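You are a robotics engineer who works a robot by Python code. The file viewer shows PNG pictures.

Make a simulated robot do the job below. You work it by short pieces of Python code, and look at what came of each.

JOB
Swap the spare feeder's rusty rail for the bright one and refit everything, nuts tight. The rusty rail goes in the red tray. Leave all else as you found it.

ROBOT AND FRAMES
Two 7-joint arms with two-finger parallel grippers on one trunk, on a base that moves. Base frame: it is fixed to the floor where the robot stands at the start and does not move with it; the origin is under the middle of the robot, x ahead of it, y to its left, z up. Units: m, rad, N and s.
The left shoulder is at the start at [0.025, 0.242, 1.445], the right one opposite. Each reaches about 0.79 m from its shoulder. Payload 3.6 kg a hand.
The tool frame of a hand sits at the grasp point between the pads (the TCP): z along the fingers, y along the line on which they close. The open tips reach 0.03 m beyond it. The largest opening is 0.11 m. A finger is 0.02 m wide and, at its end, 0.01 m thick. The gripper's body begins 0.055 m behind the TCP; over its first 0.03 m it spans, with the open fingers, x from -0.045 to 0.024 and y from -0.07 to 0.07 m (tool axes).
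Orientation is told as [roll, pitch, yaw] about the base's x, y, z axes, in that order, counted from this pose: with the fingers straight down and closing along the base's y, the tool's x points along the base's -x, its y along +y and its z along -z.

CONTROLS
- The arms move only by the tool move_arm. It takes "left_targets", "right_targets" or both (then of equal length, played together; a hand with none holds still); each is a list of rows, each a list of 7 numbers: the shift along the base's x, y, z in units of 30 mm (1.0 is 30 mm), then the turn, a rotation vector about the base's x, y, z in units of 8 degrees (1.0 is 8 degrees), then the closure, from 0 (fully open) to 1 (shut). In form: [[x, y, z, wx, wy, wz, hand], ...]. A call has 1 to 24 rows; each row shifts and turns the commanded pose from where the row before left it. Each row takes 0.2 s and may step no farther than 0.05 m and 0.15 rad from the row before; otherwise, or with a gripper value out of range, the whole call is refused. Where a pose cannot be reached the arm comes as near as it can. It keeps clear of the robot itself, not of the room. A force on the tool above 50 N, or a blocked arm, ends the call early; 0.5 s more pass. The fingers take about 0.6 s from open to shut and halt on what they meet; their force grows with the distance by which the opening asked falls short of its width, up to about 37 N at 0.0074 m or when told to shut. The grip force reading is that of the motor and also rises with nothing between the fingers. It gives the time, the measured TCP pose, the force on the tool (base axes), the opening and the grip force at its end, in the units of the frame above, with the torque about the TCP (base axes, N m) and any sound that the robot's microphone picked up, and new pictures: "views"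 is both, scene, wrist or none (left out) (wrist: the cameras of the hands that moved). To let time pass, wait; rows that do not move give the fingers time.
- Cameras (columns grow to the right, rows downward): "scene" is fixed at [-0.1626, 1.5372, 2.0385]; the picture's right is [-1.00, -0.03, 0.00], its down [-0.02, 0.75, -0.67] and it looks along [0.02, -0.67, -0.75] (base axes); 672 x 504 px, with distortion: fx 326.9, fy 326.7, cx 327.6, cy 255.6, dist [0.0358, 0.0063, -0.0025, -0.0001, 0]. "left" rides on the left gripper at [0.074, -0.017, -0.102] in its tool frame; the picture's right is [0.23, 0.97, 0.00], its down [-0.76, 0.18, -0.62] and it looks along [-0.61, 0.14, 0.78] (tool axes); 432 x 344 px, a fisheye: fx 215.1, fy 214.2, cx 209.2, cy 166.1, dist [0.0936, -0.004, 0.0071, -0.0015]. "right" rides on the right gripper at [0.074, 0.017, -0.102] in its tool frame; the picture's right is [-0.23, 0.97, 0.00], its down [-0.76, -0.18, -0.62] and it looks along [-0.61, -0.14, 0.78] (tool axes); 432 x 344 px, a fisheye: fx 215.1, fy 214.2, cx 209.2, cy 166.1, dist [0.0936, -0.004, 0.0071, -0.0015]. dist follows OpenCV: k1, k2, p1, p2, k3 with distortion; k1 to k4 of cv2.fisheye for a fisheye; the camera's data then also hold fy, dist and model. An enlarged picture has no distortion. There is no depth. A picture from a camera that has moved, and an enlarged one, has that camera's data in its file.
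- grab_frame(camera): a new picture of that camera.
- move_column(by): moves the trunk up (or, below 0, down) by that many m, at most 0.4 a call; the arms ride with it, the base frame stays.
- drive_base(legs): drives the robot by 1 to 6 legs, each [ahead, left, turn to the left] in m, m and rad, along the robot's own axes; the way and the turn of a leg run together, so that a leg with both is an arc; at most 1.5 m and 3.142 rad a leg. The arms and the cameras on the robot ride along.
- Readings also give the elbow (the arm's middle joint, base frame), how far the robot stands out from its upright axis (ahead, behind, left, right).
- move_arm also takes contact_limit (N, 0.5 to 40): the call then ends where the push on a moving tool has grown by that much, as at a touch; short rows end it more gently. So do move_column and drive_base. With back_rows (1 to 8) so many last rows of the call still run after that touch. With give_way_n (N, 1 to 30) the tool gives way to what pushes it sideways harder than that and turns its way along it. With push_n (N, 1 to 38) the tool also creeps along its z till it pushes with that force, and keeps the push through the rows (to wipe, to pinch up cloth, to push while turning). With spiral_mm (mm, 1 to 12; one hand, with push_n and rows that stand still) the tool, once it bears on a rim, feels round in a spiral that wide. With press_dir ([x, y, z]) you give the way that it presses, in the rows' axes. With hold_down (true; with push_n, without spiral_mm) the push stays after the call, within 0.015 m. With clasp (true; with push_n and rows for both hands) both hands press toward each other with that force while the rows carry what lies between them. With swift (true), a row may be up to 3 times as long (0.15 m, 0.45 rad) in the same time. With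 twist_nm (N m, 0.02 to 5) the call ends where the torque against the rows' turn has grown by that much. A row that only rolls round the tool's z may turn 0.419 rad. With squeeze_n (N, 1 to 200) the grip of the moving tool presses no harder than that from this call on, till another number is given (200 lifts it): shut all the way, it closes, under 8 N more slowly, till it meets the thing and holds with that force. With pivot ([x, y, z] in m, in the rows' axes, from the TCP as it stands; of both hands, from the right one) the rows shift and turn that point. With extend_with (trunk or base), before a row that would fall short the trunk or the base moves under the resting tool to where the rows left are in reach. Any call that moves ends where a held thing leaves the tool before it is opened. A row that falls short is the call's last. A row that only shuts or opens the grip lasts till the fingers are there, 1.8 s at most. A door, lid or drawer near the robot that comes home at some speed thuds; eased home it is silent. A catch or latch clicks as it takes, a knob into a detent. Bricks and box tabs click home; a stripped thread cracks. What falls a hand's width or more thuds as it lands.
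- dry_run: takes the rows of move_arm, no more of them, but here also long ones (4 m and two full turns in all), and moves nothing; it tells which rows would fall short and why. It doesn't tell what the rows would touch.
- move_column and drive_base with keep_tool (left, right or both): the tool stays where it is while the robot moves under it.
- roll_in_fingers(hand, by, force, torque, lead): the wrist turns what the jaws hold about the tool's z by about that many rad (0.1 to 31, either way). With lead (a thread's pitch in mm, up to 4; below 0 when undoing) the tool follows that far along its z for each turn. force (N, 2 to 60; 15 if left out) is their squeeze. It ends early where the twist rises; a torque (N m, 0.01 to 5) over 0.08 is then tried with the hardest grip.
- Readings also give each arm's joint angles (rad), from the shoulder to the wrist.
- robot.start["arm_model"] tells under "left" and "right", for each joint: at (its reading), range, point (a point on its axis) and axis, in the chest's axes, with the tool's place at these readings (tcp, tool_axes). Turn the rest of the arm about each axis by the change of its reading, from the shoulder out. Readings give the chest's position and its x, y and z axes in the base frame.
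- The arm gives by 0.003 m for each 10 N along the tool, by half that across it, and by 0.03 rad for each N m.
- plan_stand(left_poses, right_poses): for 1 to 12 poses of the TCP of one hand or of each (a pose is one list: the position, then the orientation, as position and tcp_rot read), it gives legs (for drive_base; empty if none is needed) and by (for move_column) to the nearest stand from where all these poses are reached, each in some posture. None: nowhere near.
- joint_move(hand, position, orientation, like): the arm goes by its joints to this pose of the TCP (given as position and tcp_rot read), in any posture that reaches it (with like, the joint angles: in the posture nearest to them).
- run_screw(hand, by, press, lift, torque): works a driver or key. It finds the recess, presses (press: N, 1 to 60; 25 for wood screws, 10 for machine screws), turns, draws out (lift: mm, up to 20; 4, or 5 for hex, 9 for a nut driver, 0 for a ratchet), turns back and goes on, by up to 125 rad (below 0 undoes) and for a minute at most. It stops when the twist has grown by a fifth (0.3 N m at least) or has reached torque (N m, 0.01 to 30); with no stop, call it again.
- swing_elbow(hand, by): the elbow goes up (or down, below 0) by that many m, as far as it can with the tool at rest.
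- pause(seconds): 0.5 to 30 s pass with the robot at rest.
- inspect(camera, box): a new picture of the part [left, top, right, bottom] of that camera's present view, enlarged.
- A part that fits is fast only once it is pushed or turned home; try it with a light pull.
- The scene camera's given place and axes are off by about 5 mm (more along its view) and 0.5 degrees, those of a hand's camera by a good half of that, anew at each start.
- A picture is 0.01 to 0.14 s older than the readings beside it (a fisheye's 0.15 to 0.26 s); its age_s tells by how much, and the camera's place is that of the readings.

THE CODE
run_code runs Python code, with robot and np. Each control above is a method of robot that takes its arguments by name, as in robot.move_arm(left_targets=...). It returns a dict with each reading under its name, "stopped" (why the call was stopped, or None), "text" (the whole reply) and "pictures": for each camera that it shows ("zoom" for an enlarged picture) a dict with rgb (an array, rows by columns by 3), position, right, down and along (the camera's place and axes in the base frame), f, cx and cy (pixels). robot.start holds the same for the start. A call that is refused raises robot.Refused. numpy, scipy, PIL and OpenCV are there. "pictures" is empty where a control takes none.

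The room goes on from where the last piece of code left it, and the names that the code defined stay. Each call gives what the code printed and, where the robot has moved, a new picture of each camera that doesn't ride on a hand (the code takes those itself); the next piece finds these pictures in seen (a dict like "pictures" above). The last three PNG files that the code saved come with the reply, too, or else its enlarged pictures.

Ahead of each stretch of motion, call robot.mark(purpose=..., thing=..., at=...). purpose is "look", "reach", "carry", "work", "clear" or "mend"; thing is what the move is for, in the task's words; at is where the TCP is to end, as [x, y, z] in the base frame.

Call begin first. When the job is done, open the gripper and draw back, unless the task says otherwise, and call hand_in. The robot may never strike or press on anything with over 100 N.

Request:
begin()

```text
The code runs in /workdir/runs/start0.
time: 0.0
left_position: [0.4103, 0.2154, 1.0559]
left_tcp_rot: [0.0, -0.001, 0.0]
left_ft_force: [0.6, -0.3, 0.4]
left_wrist_torque: [-0.02, -0.02, 0.01]
left_width: 0.1101
left_grip_force: 0.1
left_joint angles: [0.283, -0.087, -0.002, 1.73, 1.023, -2.66, 1.101]
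left_elbow: [0.1357, 0.2118, 1.1541]
right_position: [0.3816, -0.154, 1.0453]
right_tcp_rot: [0.001, 0.0, 0.0]
right_ft_force: [0.1, -0.1, 0.7]
right_wrist_torque: [-0.01, -0.01, 0.02]
right_width: 0.1099
right_grip_force: 0.0
right_joint angles: [1.218, 0.621, -1.787, 1.78, -2.393, 1.457, -2.299]
right_elbow: [0.2747, -0.3996, 1.3423]
trunk travel left (down, up): [-0.559, 0.205]
robot x, y, heading: [-0.0026, -0.0008, 0.001]
stands out: [0.467, 0.27, 0.3, 0.468]
chest position: [0.006, 0.0002, 1.4457]
chest axes: [[0.9999, 0.0, -0.0135], [0.0, 1.0, 0.0], [0.0135, 0.0, 0.9999]]
at 0 s; pictures: scene
```

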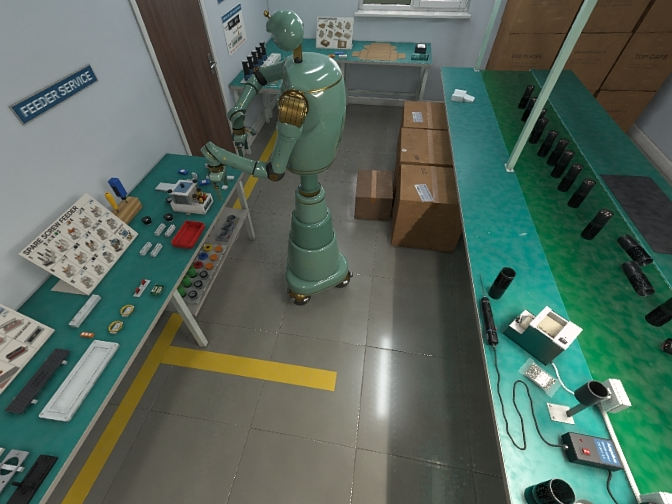

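```python
from PIL import Image
import cv2
def save(p,name,s=1):
    im=Image.fromarray(p['rgb'] if isinstance(p,dict) else p)
    if s!=1: im=im.resize((int(im.width*s),int(im.height*s)),Image.LANCZOS)
    im.save(name)
r=robot.inspect(camera='scene',box=[130,145,250,255]); save(r['pictures']['zoom'],'a.png')
print(r['text'])
for c in ['left','right']:
    r=robot.grab_frame(camera=c); print(r['pictures'].keys()); save(r['pictures'][c],c+'.png',2)
    print({k:v for k,v in r['pictures'][c].items() if k!='rgb'})
print(robot.start.keys()); print(robot.start['arm_model'])
```

```text
4.63 times; it has an f, cx and cy of its own
dict_keys(['left'])
{'position': array([0.3368, 0.1987, 1.1584]), 'right': array([-2.275e-01,  9.737e-01, -2.000e-04]), 'down': array([0.7613, 0.178 , 0.6234]), 'along': array([ 0.6071,  0.1417, -0.7819]), 'f': 215.1, 'cx': 209.2, 'cy': 166.1, 'fy': 214.2, 'dist': array([ 0.0936, -0.004 ,  0.0071, -0.0015]), 'model': 'fisheye', 'age_s': 0.186}
dict_keys(['right'])
{'position': array([ 0.3081, -0.1362,  1.1474]), 'right': array([ 0.2286,  0.9735, -0.0016]), 'down': array([ 0.7617, -0.1779,  0.6231]), 'along': array([ 0.6063, -0.1436, -0.7822]), 'f': 215.1, 'cx': 209.2, 'cy': 166.1, 'fy': 214.2, 'dist': array([ 0.0936, -0.004 ,  0.0071, -0.0015]), 'model': 'fisheye', 'age_s': 0.213}
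dict_keys(['stopped', 'text', 'time', 'left_position', 'left_tcp_rot', 'left_ft_force', 'left_wrist_torque', 'left_width', 'left_grip_force', 'left_joint angles', 'left_elbow', 'right_position', 'right_tcp_rot', 'right_ft_force', 'right_wrist_torque', 'right_width', 'right_grip_force', 'right_joint angles', 'right_elbow', 'trunk travel left (down, up)', 'robot x, y, heading', 'stands out', 'chest position', 'chest axes', 'pictures', 'arm_model'])
{'left': {'at': [0.28205, -0.08674, -0.00105, 1.7298, 1.02346, -2.66058, 1.10113], 'range': [[-1.15192, 2.96706], [-0.40143, 2.56563], [-2.56563, 2.56563], [0.03491, 2.51327], [-2.86234, 2.86234], [-2.86234, 2.86234], [-3.00197, 3.00197]], 'point': [[0.0195, 0.1737, 0.0002], [0.0195, 0.2418, 0.0002], [0.0454, 0.2337, -0.0893], [0.1341, 0.2147, -0.2901], [0.2298, 0.2134, -0.2771], [0.4069, 0.2159, -0.1935], [0.4077, 0.2159, -0.2485]], 'axis': [[0.0, -1.0, 0.0], [0.9604, 0.0, 0.2787], [-0.2776, 0.0866, 0.9568], [-0.0252, -0.9962, 0.0829], [-0.9043, -0.0126, -0.4267], [-0.7788, -0.3919, 0.4898], [-0.0134, 0.0001, 0.9999]], 'slides': [False, False, False, False, False, False, False], 'tcp': [0.4095, 0.2158, -0.3835], 'tool_axes': [[-0.9999, 0.0, -0.0134], [0.0, 1.0, -0.0001], [0.0134, -0.0001, -0.9999]]}, 'right': {'at': [1.21894, 0.62081, -1.78809, 1.78058, -2.39215, 1.45805, -2.29877], 'range': [[-1.15192, 2.96706], [-0.40143, 2.56563], [-2.56563, 2.56563], [0.03491, 2.51327], [-2.86234, 2.86234], [-2.86234, 2.86234], [-3.00197, 3.00197]], 'point': [[0.0195, -0.1736, 0.0003], [0.0195, -0.2416, 0.0003], [0.0909, -0.2961, -0.0259], [0.2711, -0.4, -0.0987], [0.3224, -0.329, -0.1396], [0.3792, -0.1531, -0.2044], [0.3799, -0.1531, -0.2594]], 'axis': [[0.0, -1.0, 0.0], [-0.3442, 0.0, -0.9389], [0.7637, -0.5817, -0.28], [0.4539, 0.1753,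 0.8737], [0.29, 0.898, -0.3309], [-0.6397, 0.576, -0.5088], [0.0133, -0.0002, -0.9999]], 'slides': [False, False, False, False, False, False, False], 'tcp': [0.3817, -0.1531, -0.3944], 'tool_axes': [[-0.9999, 0.0001, -0.0133], [0.0001, 1.0, -0.0002], [0.0133, -0.0002, -0.9999]]}}
at 0 s; pictures: a.png, left.png, right.png
```

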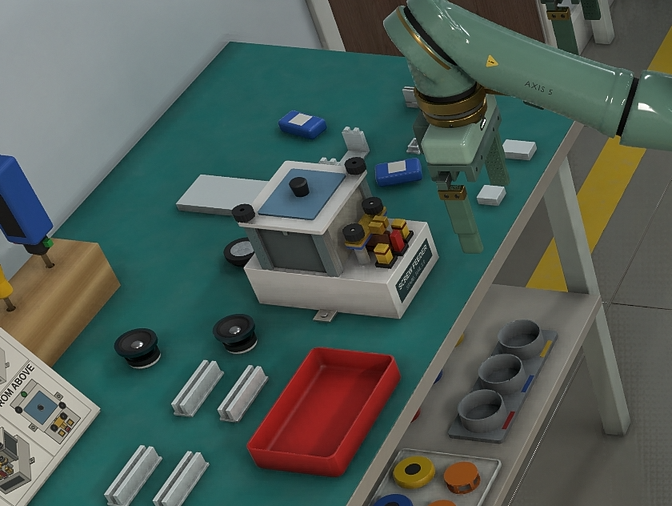

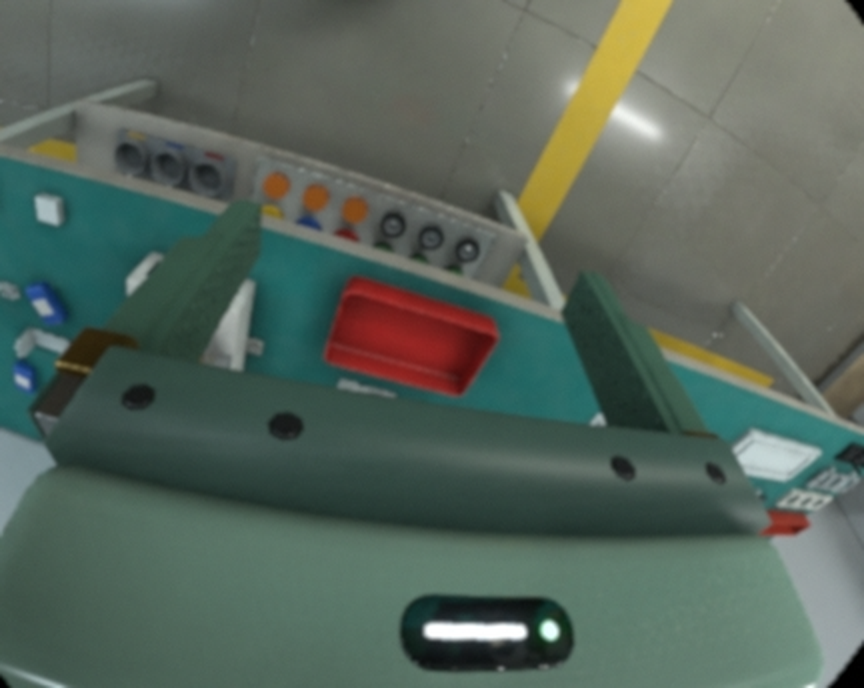

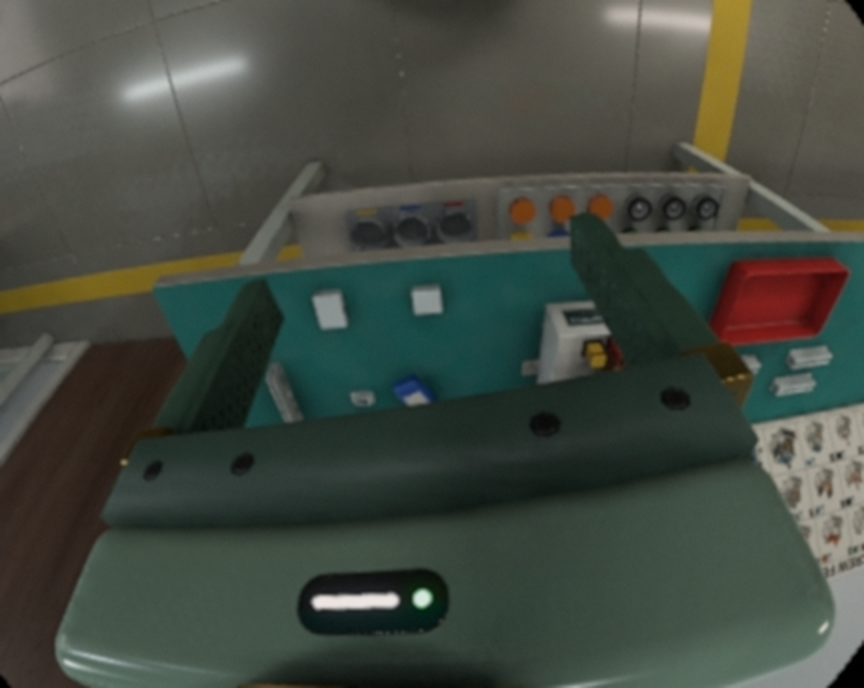

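```python
def zoom(cam,box,name,s=1):
    r=robot.inspect(camera=cam,box=box); p=r['pictures']['zoom']; save(p,name,s); return p
z1=zoom('scene',[15,190,140,295],'a.png',2)
z2=zoom('scene',[165,170,225,220],'b.png',2)
z3=zoom('scene',[0,295,130,440],'c.png',1.5)
```

```text
at 0 s; pictures: a.png, b.png, c.png
```

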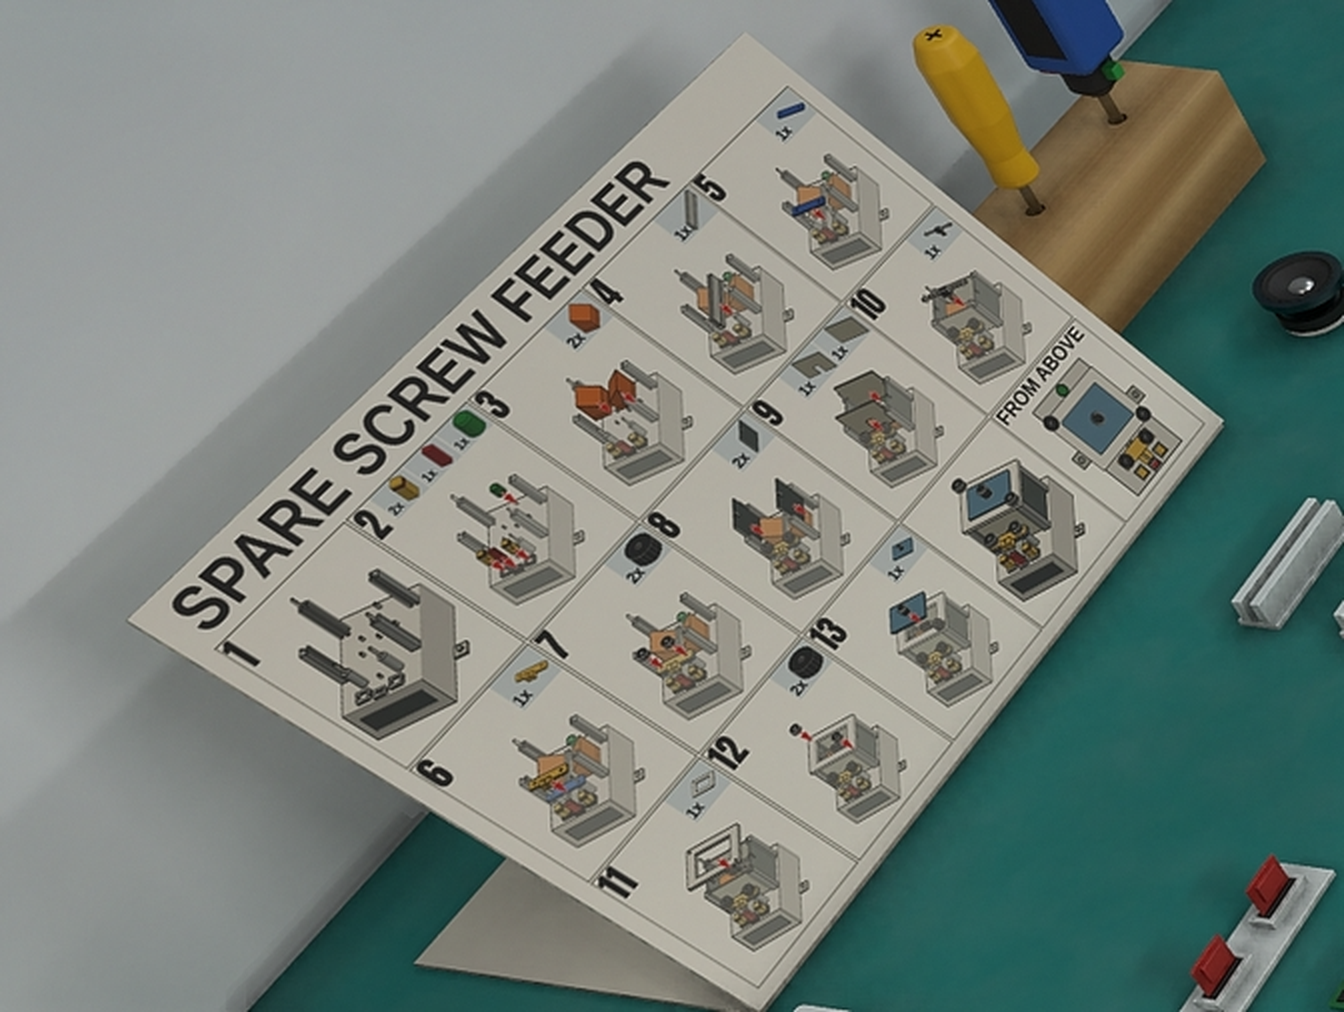

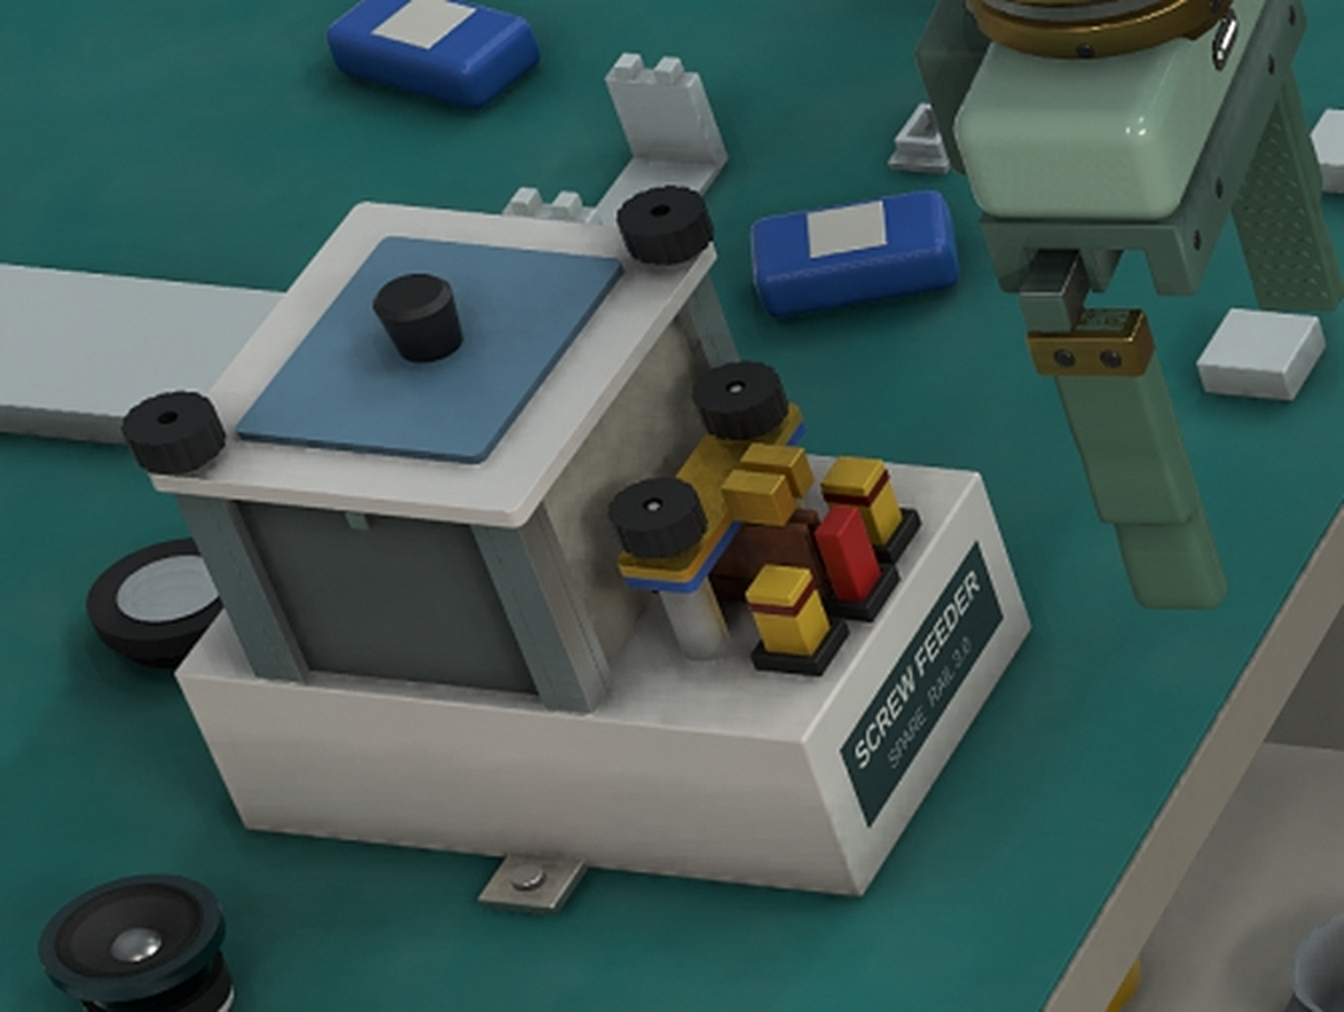

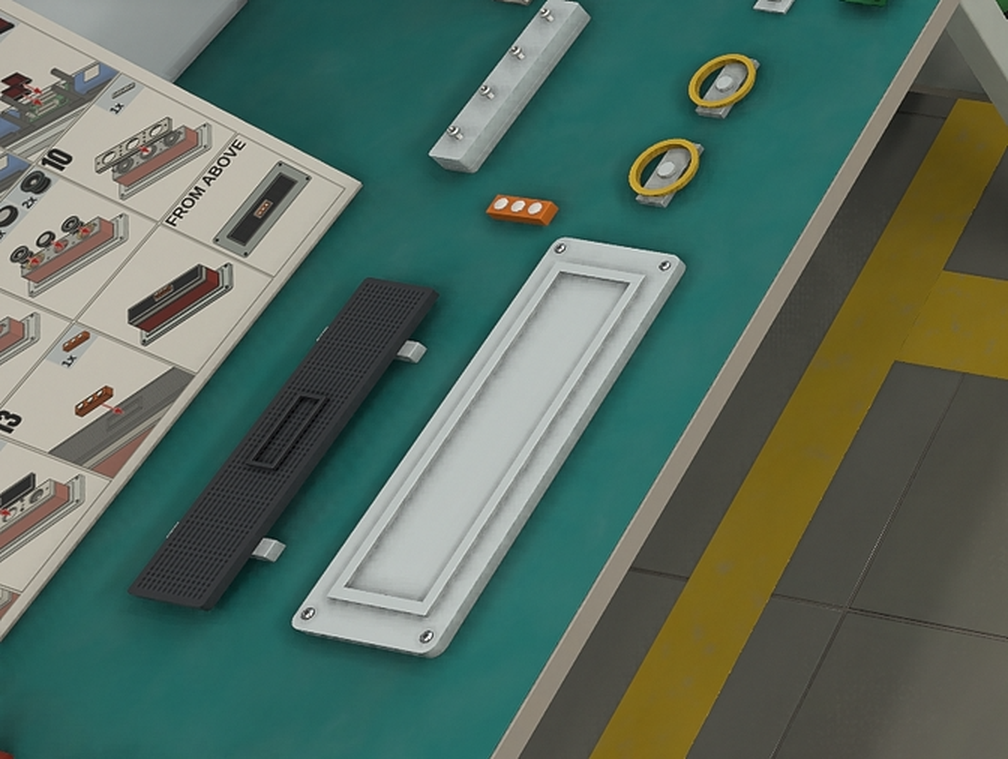

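```python
def zoom(cam,box,name=None,s=1):
    r=robot.inspect(camera=cam,box=box); p=r['pictures']['zoom']
    if name: save(p,name,s)
    return p
print({k:v for k,v in z1.items() if k!='rgb'}, z1['rgb'].shape)
def ray(p,u,v):
    if p.get('model')=='fisheye':
        K=np.array([[p['f'],0,p['cx']],[0,p['fy'],p['cy']],[0,0,1.]])
        x,y=cv2.fisheye.undistortPoints(np.array([[[u,v]]],float),K,np.array(p['dist'],float)).ravel()
    elif 'dist' in p and p['dist'] is not None and np.any(p['dist']):
        K=np.array([[p['f'],0,p['cx']],[0,p.get('fy',p['f']),p['cy']],[0,0,1.]])
        x,y=cv2.undistortPoints(np.array([[[u,v]]],float),K,np.array(p['dist'],float)).ravel()
    else:
        x=(u-p['cx'])/p['f']; y=(v-p['cy'])/p.get('fy',p['f'])
    d=np.array(p['along'])+x*np.array(p['right'])+y*np.array(p['down'])
    return np.array(p['position']),d/np.linalg.norm(d)
def proj(p,X):
    X=np.atleast_2d(np.array(X,float))-np.array(p['position'])
    c=np.stack([X@p['right'],X@p['down'],X@p['along']],1)
    fy=p.get('fy',p['f'])
    if p.get('model')=='fisheye':
        r=np.hypot(c[:,0],c[:,1]); th=np.arctan2(r,c[:,2]); k=p['dist']
        td=th*(1+k[0]*th**2+k[1]*th**4+k[2]*th**6+k[3]*th**8)
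        s=td/np.maximum(r,1e-12)
        return np.stack([p['cx']+p['f']*c[:,0]*s,p['cy']+fy*c[:,1]*s],1)
    x=c[:,0]/c[:,2]; y=c[:,1]/c[:,2]
    if 'dist' in p and p['dist'] is not None and np.any(p['dist']):
        k1,k2,p1,p2,k3=p['dist']; r2=x*x+y*y; g=1+k1*r2+k2*r2**2+k3*r2**3
        x,y=x*g+2*p1*x*y+p2*(r2+2*x*x), y*g+p1*(r2+2*y*y)+2*p2*x*y
    return np.stack([p['cx']+p['f']*x,p['cy']+fy*y],1)
def onz(p,u,v,z):
    o,d=ray(p,u,v); return o+d*(z-o[2])/d[2]
def tri(*obs):
    A=np.zeros((3,3)); b=np.zeros(3); R=[]
    for p,u,v in obs:
        o,d=ray(p,u,v); M=np.eye(3)-np.outer(d,d); A+=M; b+=M@o; R.append((o,M))
    X=np.linalg.solve(A,b); return X,[round(float(np.linalg.norm(M@(X-o))),4) for o,M in R]
# rectify the card from several enlargements
cs=np.array([[128,622],[745,32],[1222,420],[765,1008]])/2
Hm=cv2.getPerspectiveTransform(np.float32([[0,0],[2400,0],[2400,1800],[0,1800]]),np.float32(cs))
uu,vv=np.meshgrid(np.arange(2400),np.arange(1800))
q=np.stack([uu,vv,np.ones_like(uu)],-1)@Hm.T; q=q[...,:2]/q[...,2:]
D=z1['along']+((q[...,0:1]-z1['cx'])/z1['f'])*z1['right']+((q[...,1:2]-z1['cy'])/z1['f'])*z1['down']
acc=np.zeros((1800,2400,3)); w=np.zeros((1800,2400,1))
for x0 in range(15,130,30):
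  for y0 in range(190,290,24):
    p=zoom('scene',[x0,y0,x0+48,y0+36])
    uv=proj(p,(D.reshape(-1,3)+p['position'])).reshape(1800,2400,2).astype(np.float32)
    h,wd=p['rgb'].shape[:2]
    m=((uv[...,0]>2)&(uv[...,0]<wd-3)&(uv[...,1]>2)&(uv[...,1]<h-3))[...,None]
    acc+=cv2.remap(p['rgb'],uv[...,0],uv[...,1],cv2.INTER_CUBIC)*m; w+=m
card=(acc/np.maximum(w,1)).astype(np.uint8)
save(card[250:800],'a.png',0.8);save(card[750:1300],'b.png',0.8);save(card[1250:],'c.png',0.8)
```

```text
{'position': array([-0.1626,  1.5372,  2.0385]), 'right': array([-0.9997, -0.0254,  0.    ]), 'down': array([-0.019 ,  0.7456, -0.6661]), 'along': array([ 0.0169, -0.6659, -0.7459]), 'f': 1595.6, 'cx': 1523.7, 'cy': 314.2, 'age_s': 0.101} (506, 672, 3)
at 0 s; pictures: a.png, b.png, c.png
```

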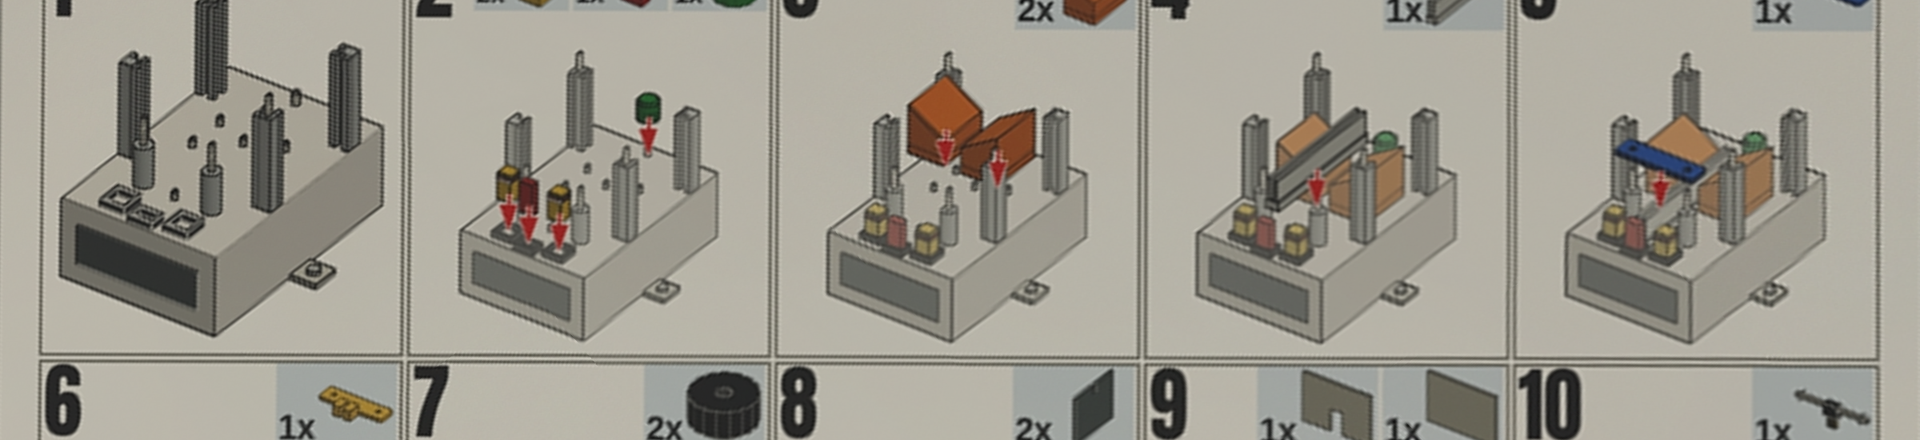

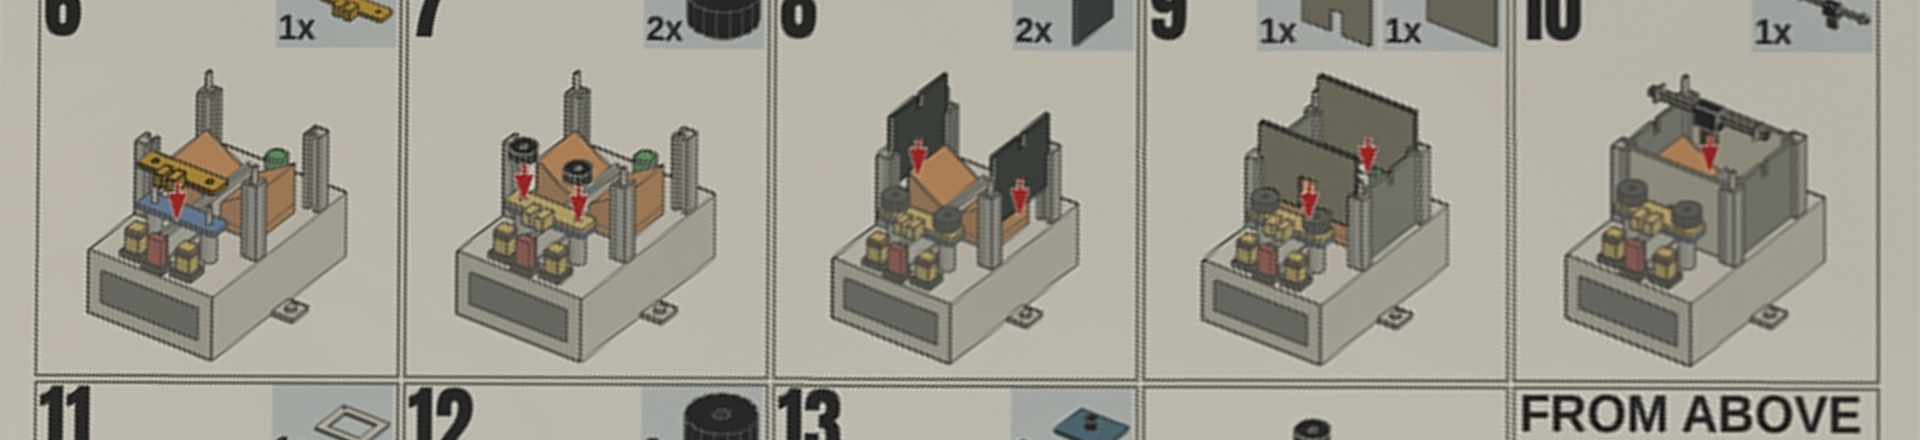

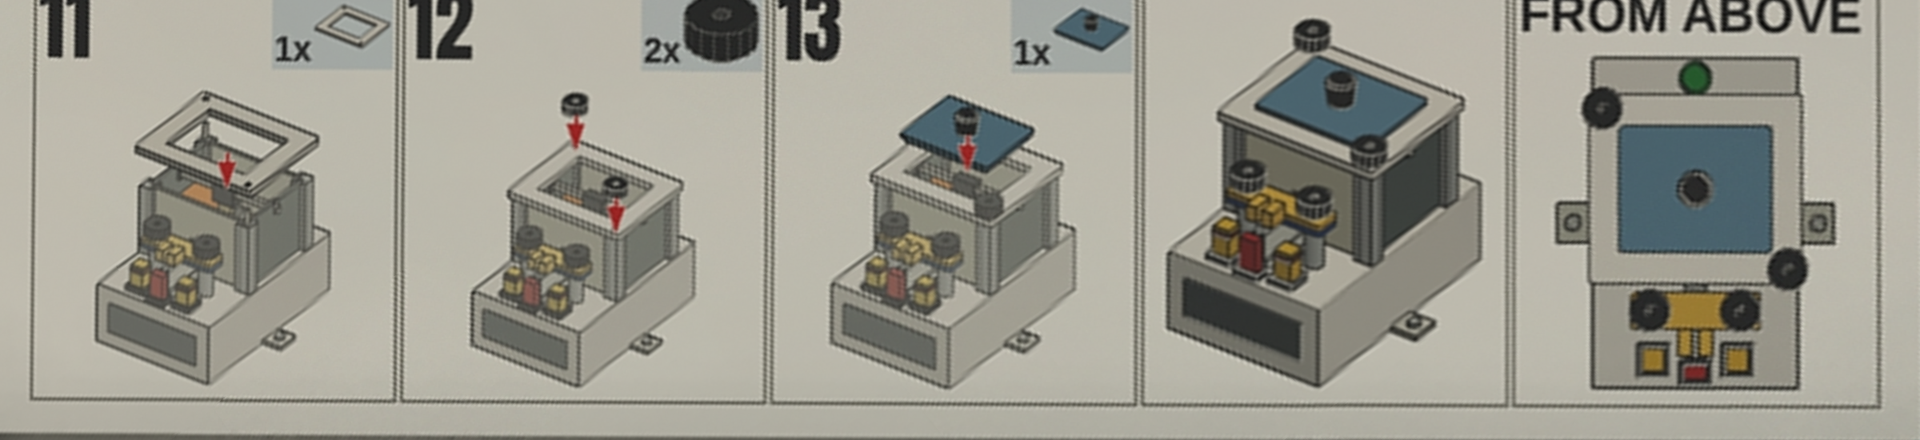

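```python
save(card[150:720,0:1450],'a.png',1.3);save(card[150:720,1400:2400],'b.png',1.8);save(card[700:1230,950:2400],'c.png',1.3)
```

```text
at 0 s; pictures: a.png, b.png, c.png
```

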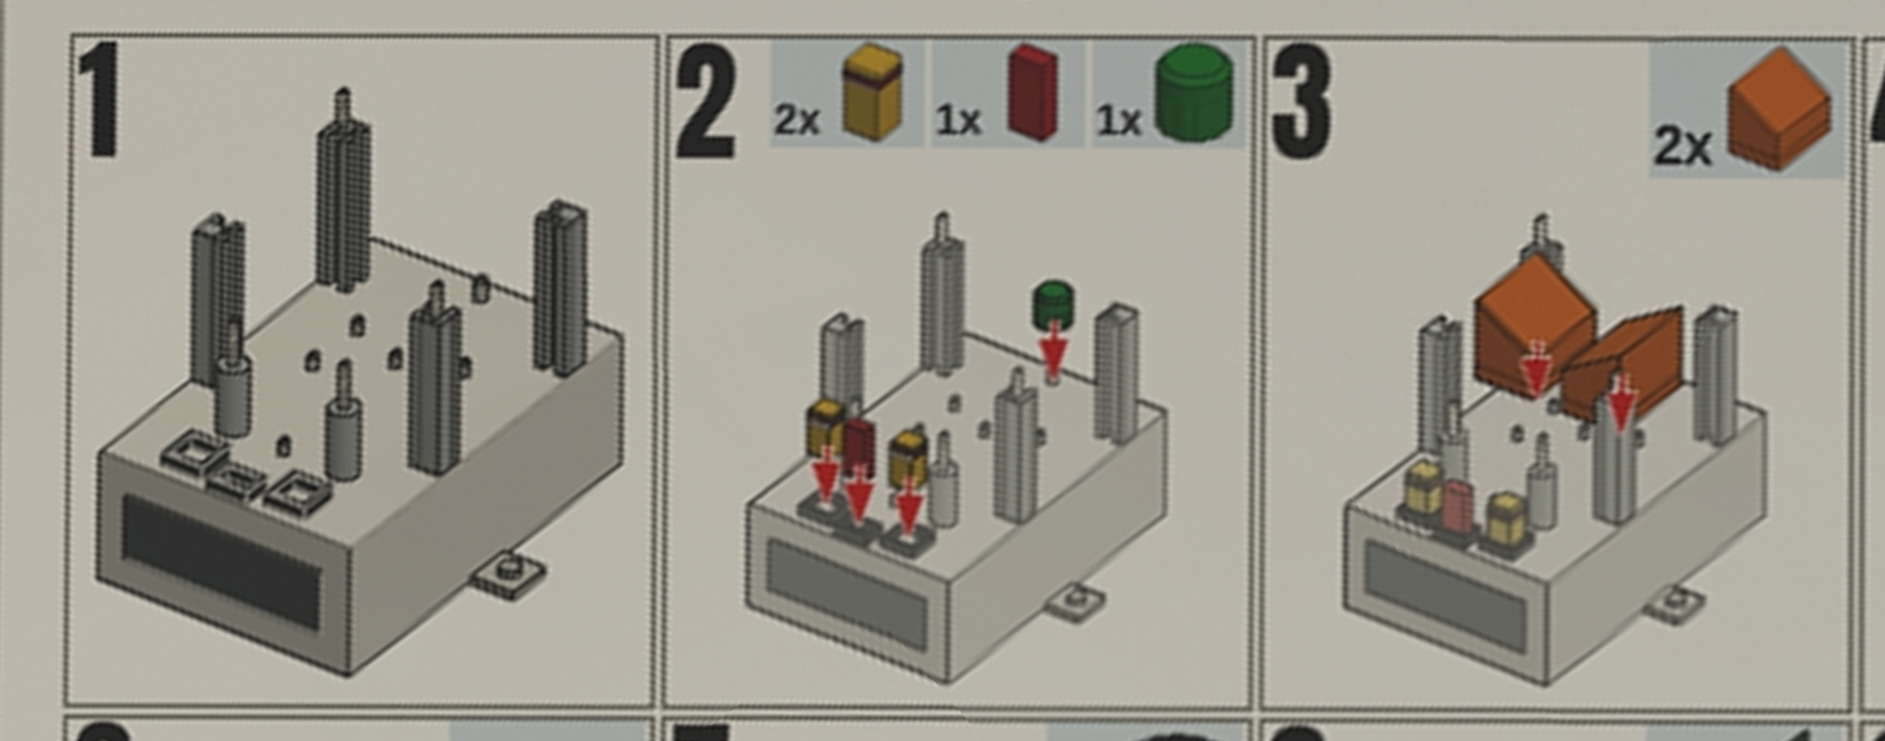

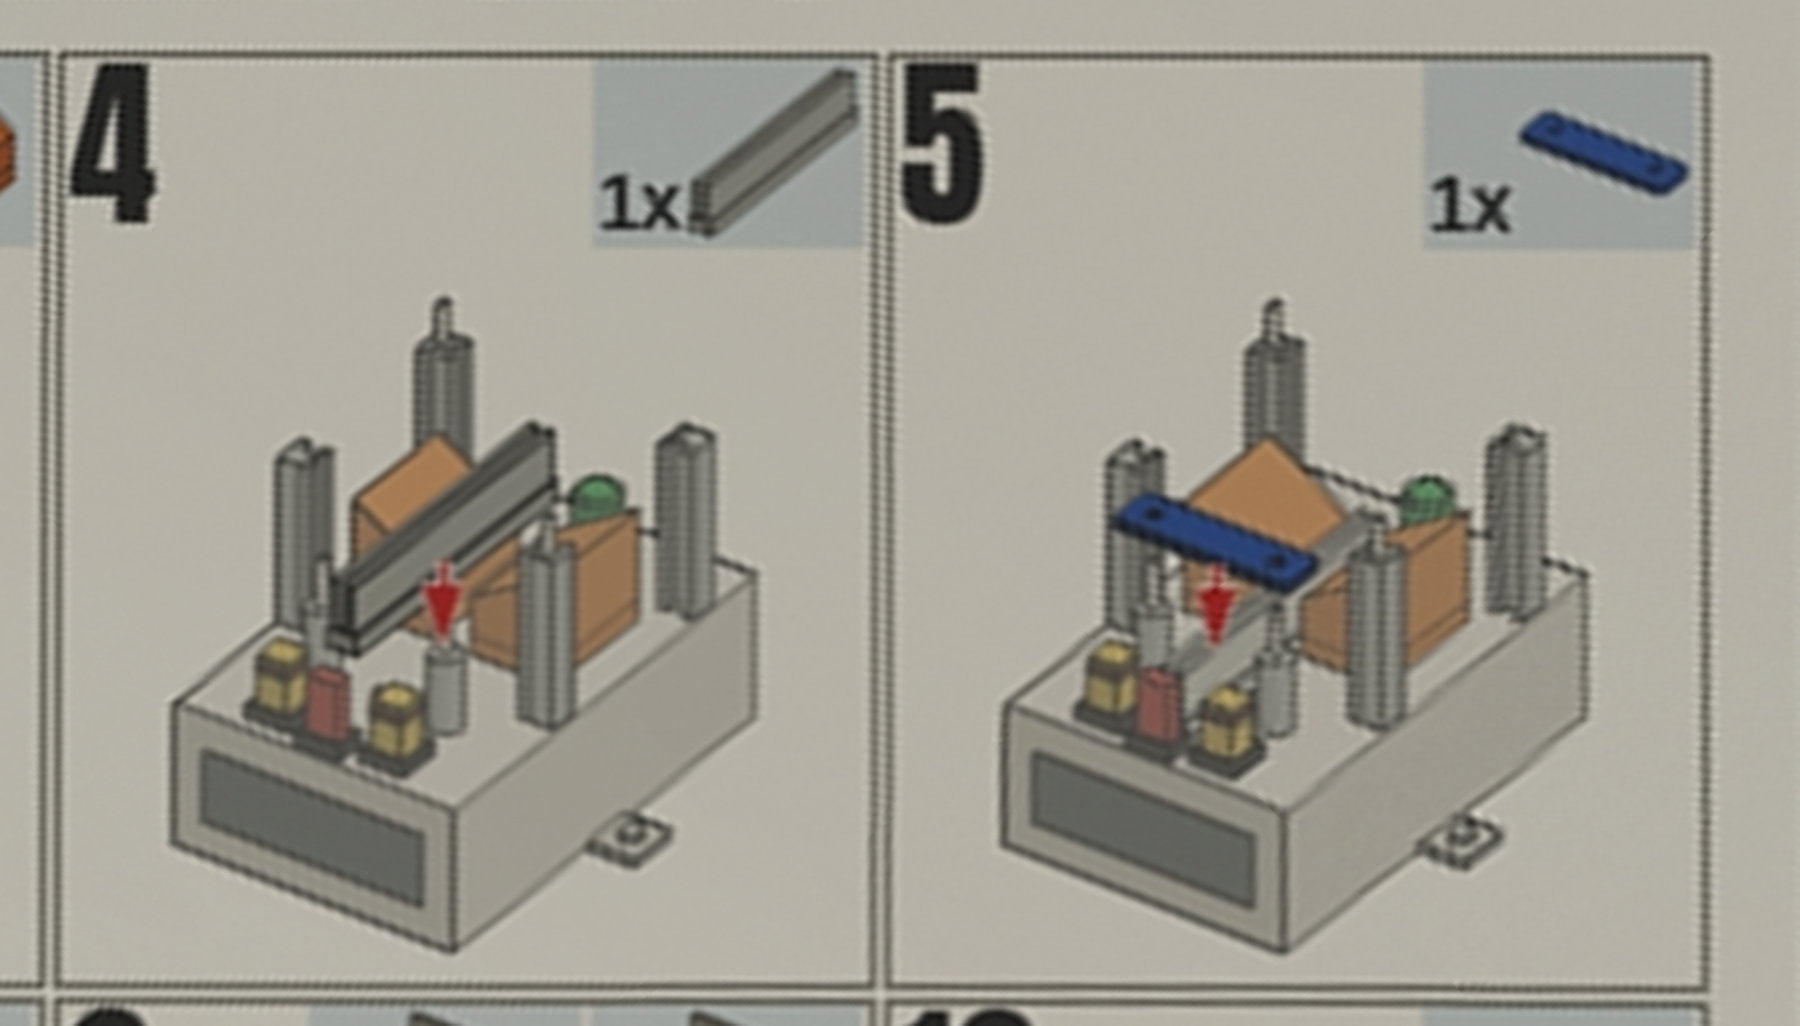

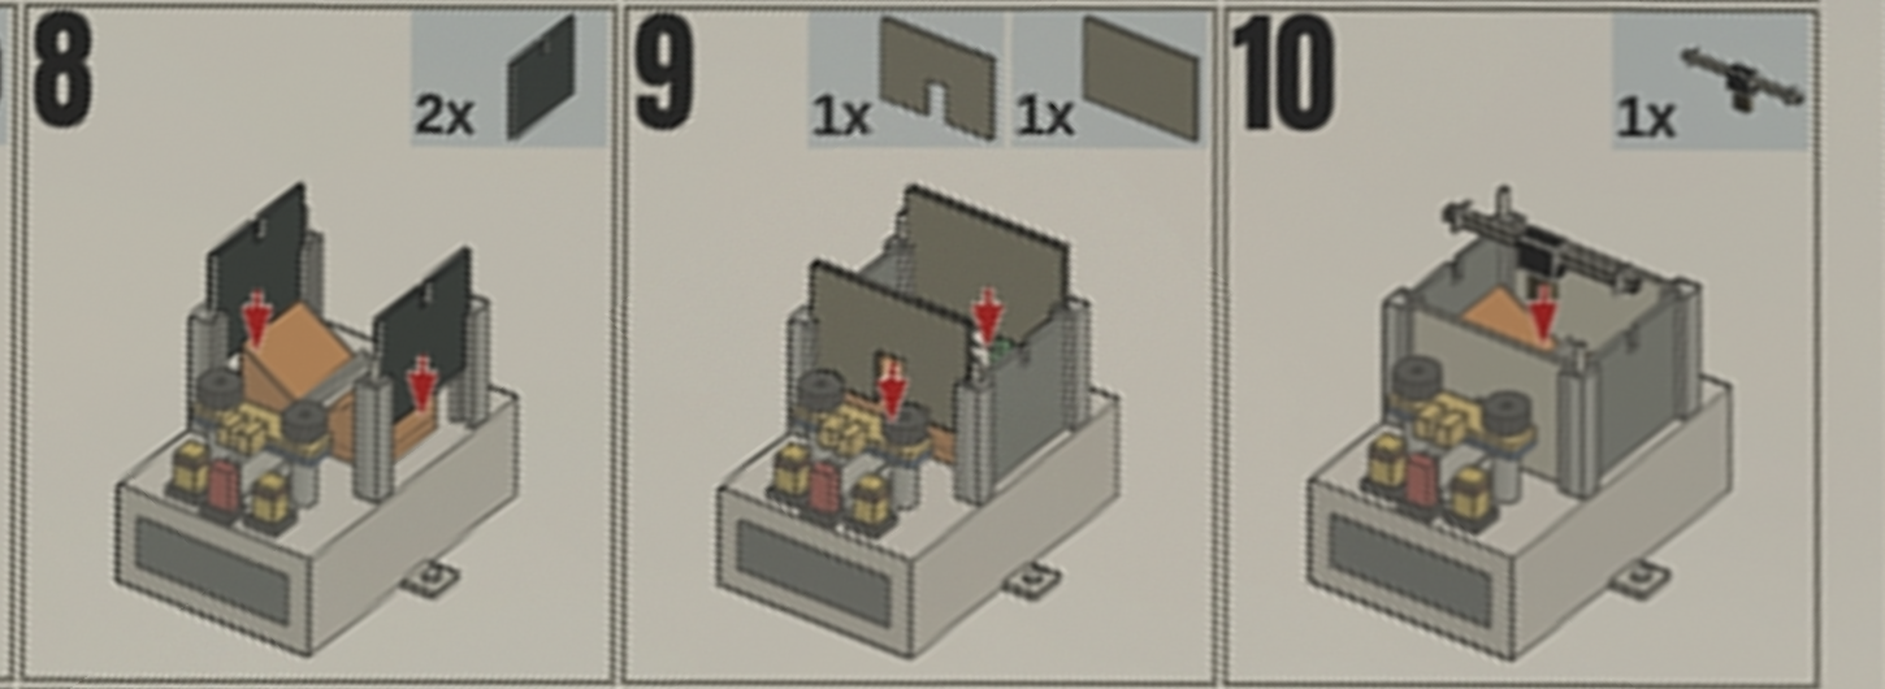

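```python
za=zoom('scene',[150,148,230,208],'a.png',2)
zb=zoom('scene',[125,200,215,268],'b.png',2)
zc=zoom('scene',[190,150,250,195],'c.png',2)
```

```text
at 0 s; pictures: a.png, b.png, c.png
```

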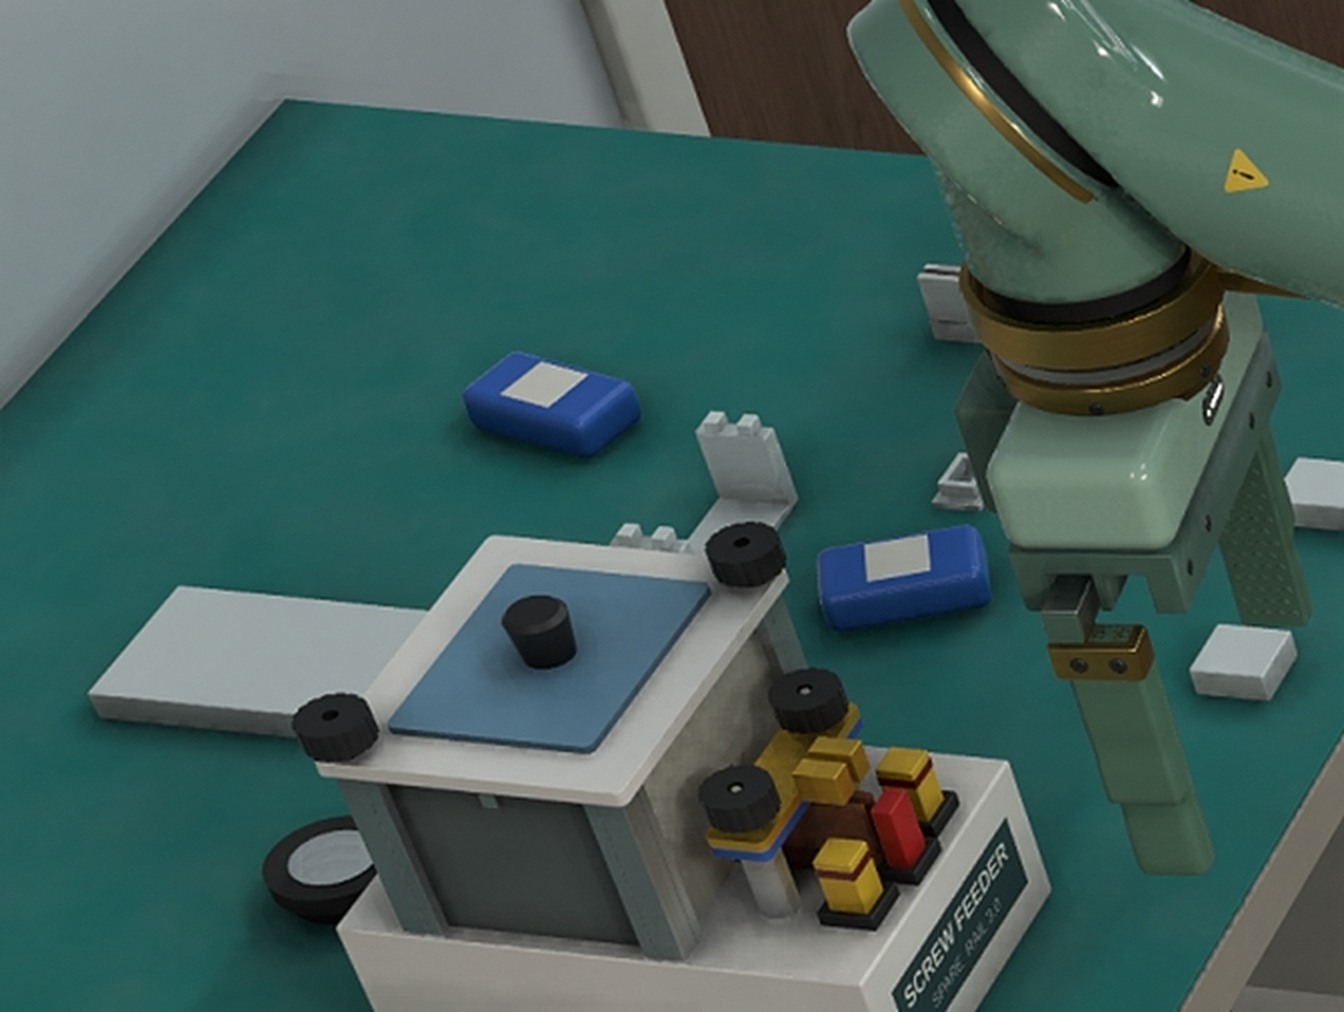

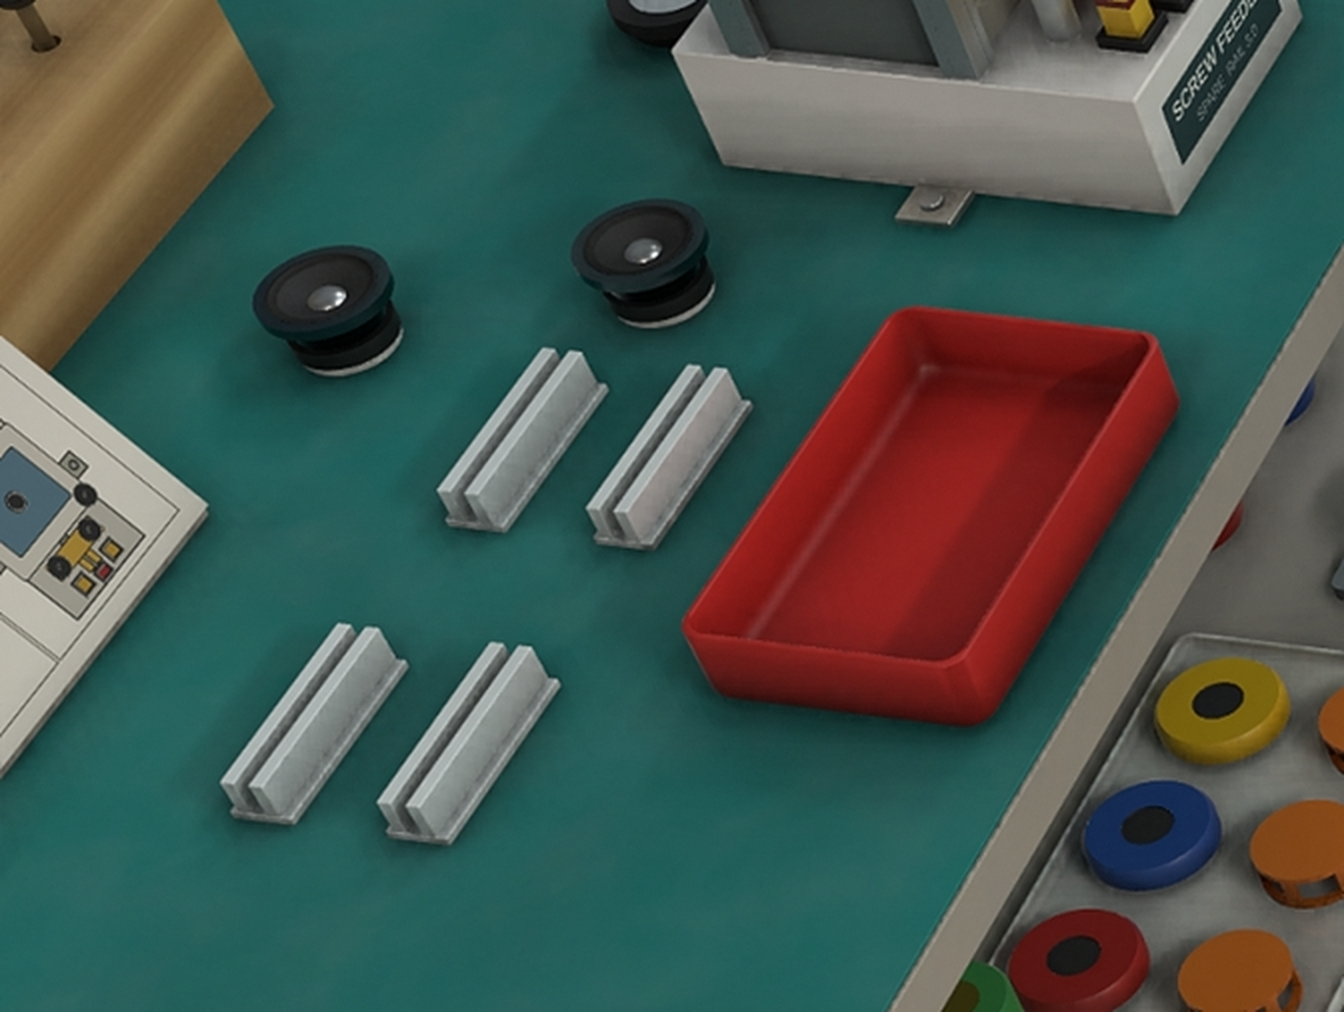

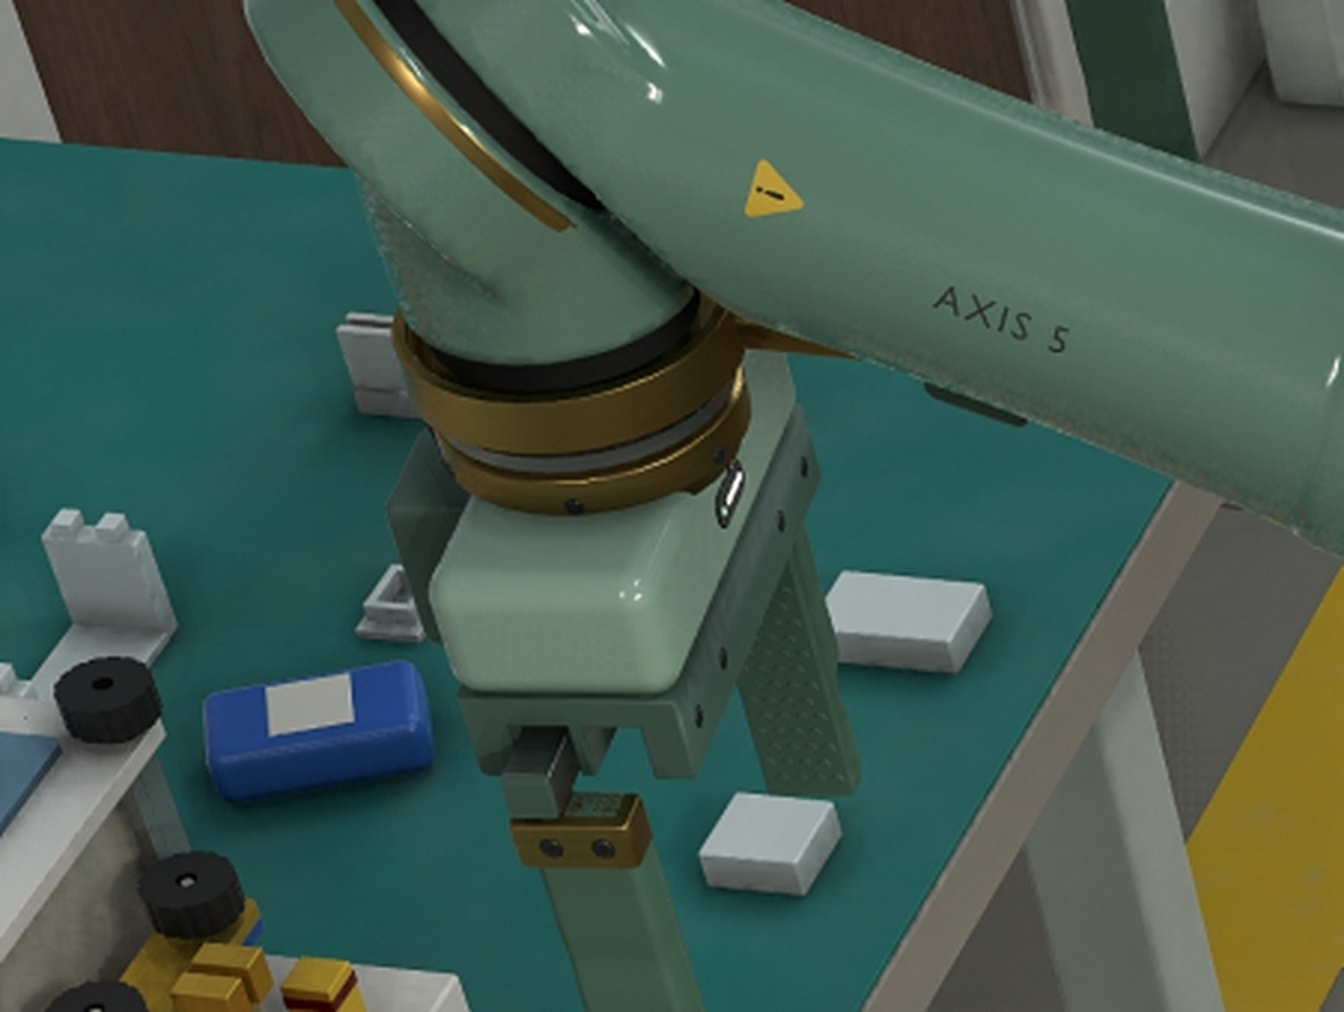

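```python
ra=zoom('right',[120,125,240,221],'a.png',2)
rb=zoom('right',[240,110,340,190+10],'b.png',2)
rc=zoom('right',[335,115,432,205],'c.png',2)
print(ra['rgb'].shape)
```

```text
(432, 432, 3)
at 0 s; pictures: a.png, b.png, c.png
```

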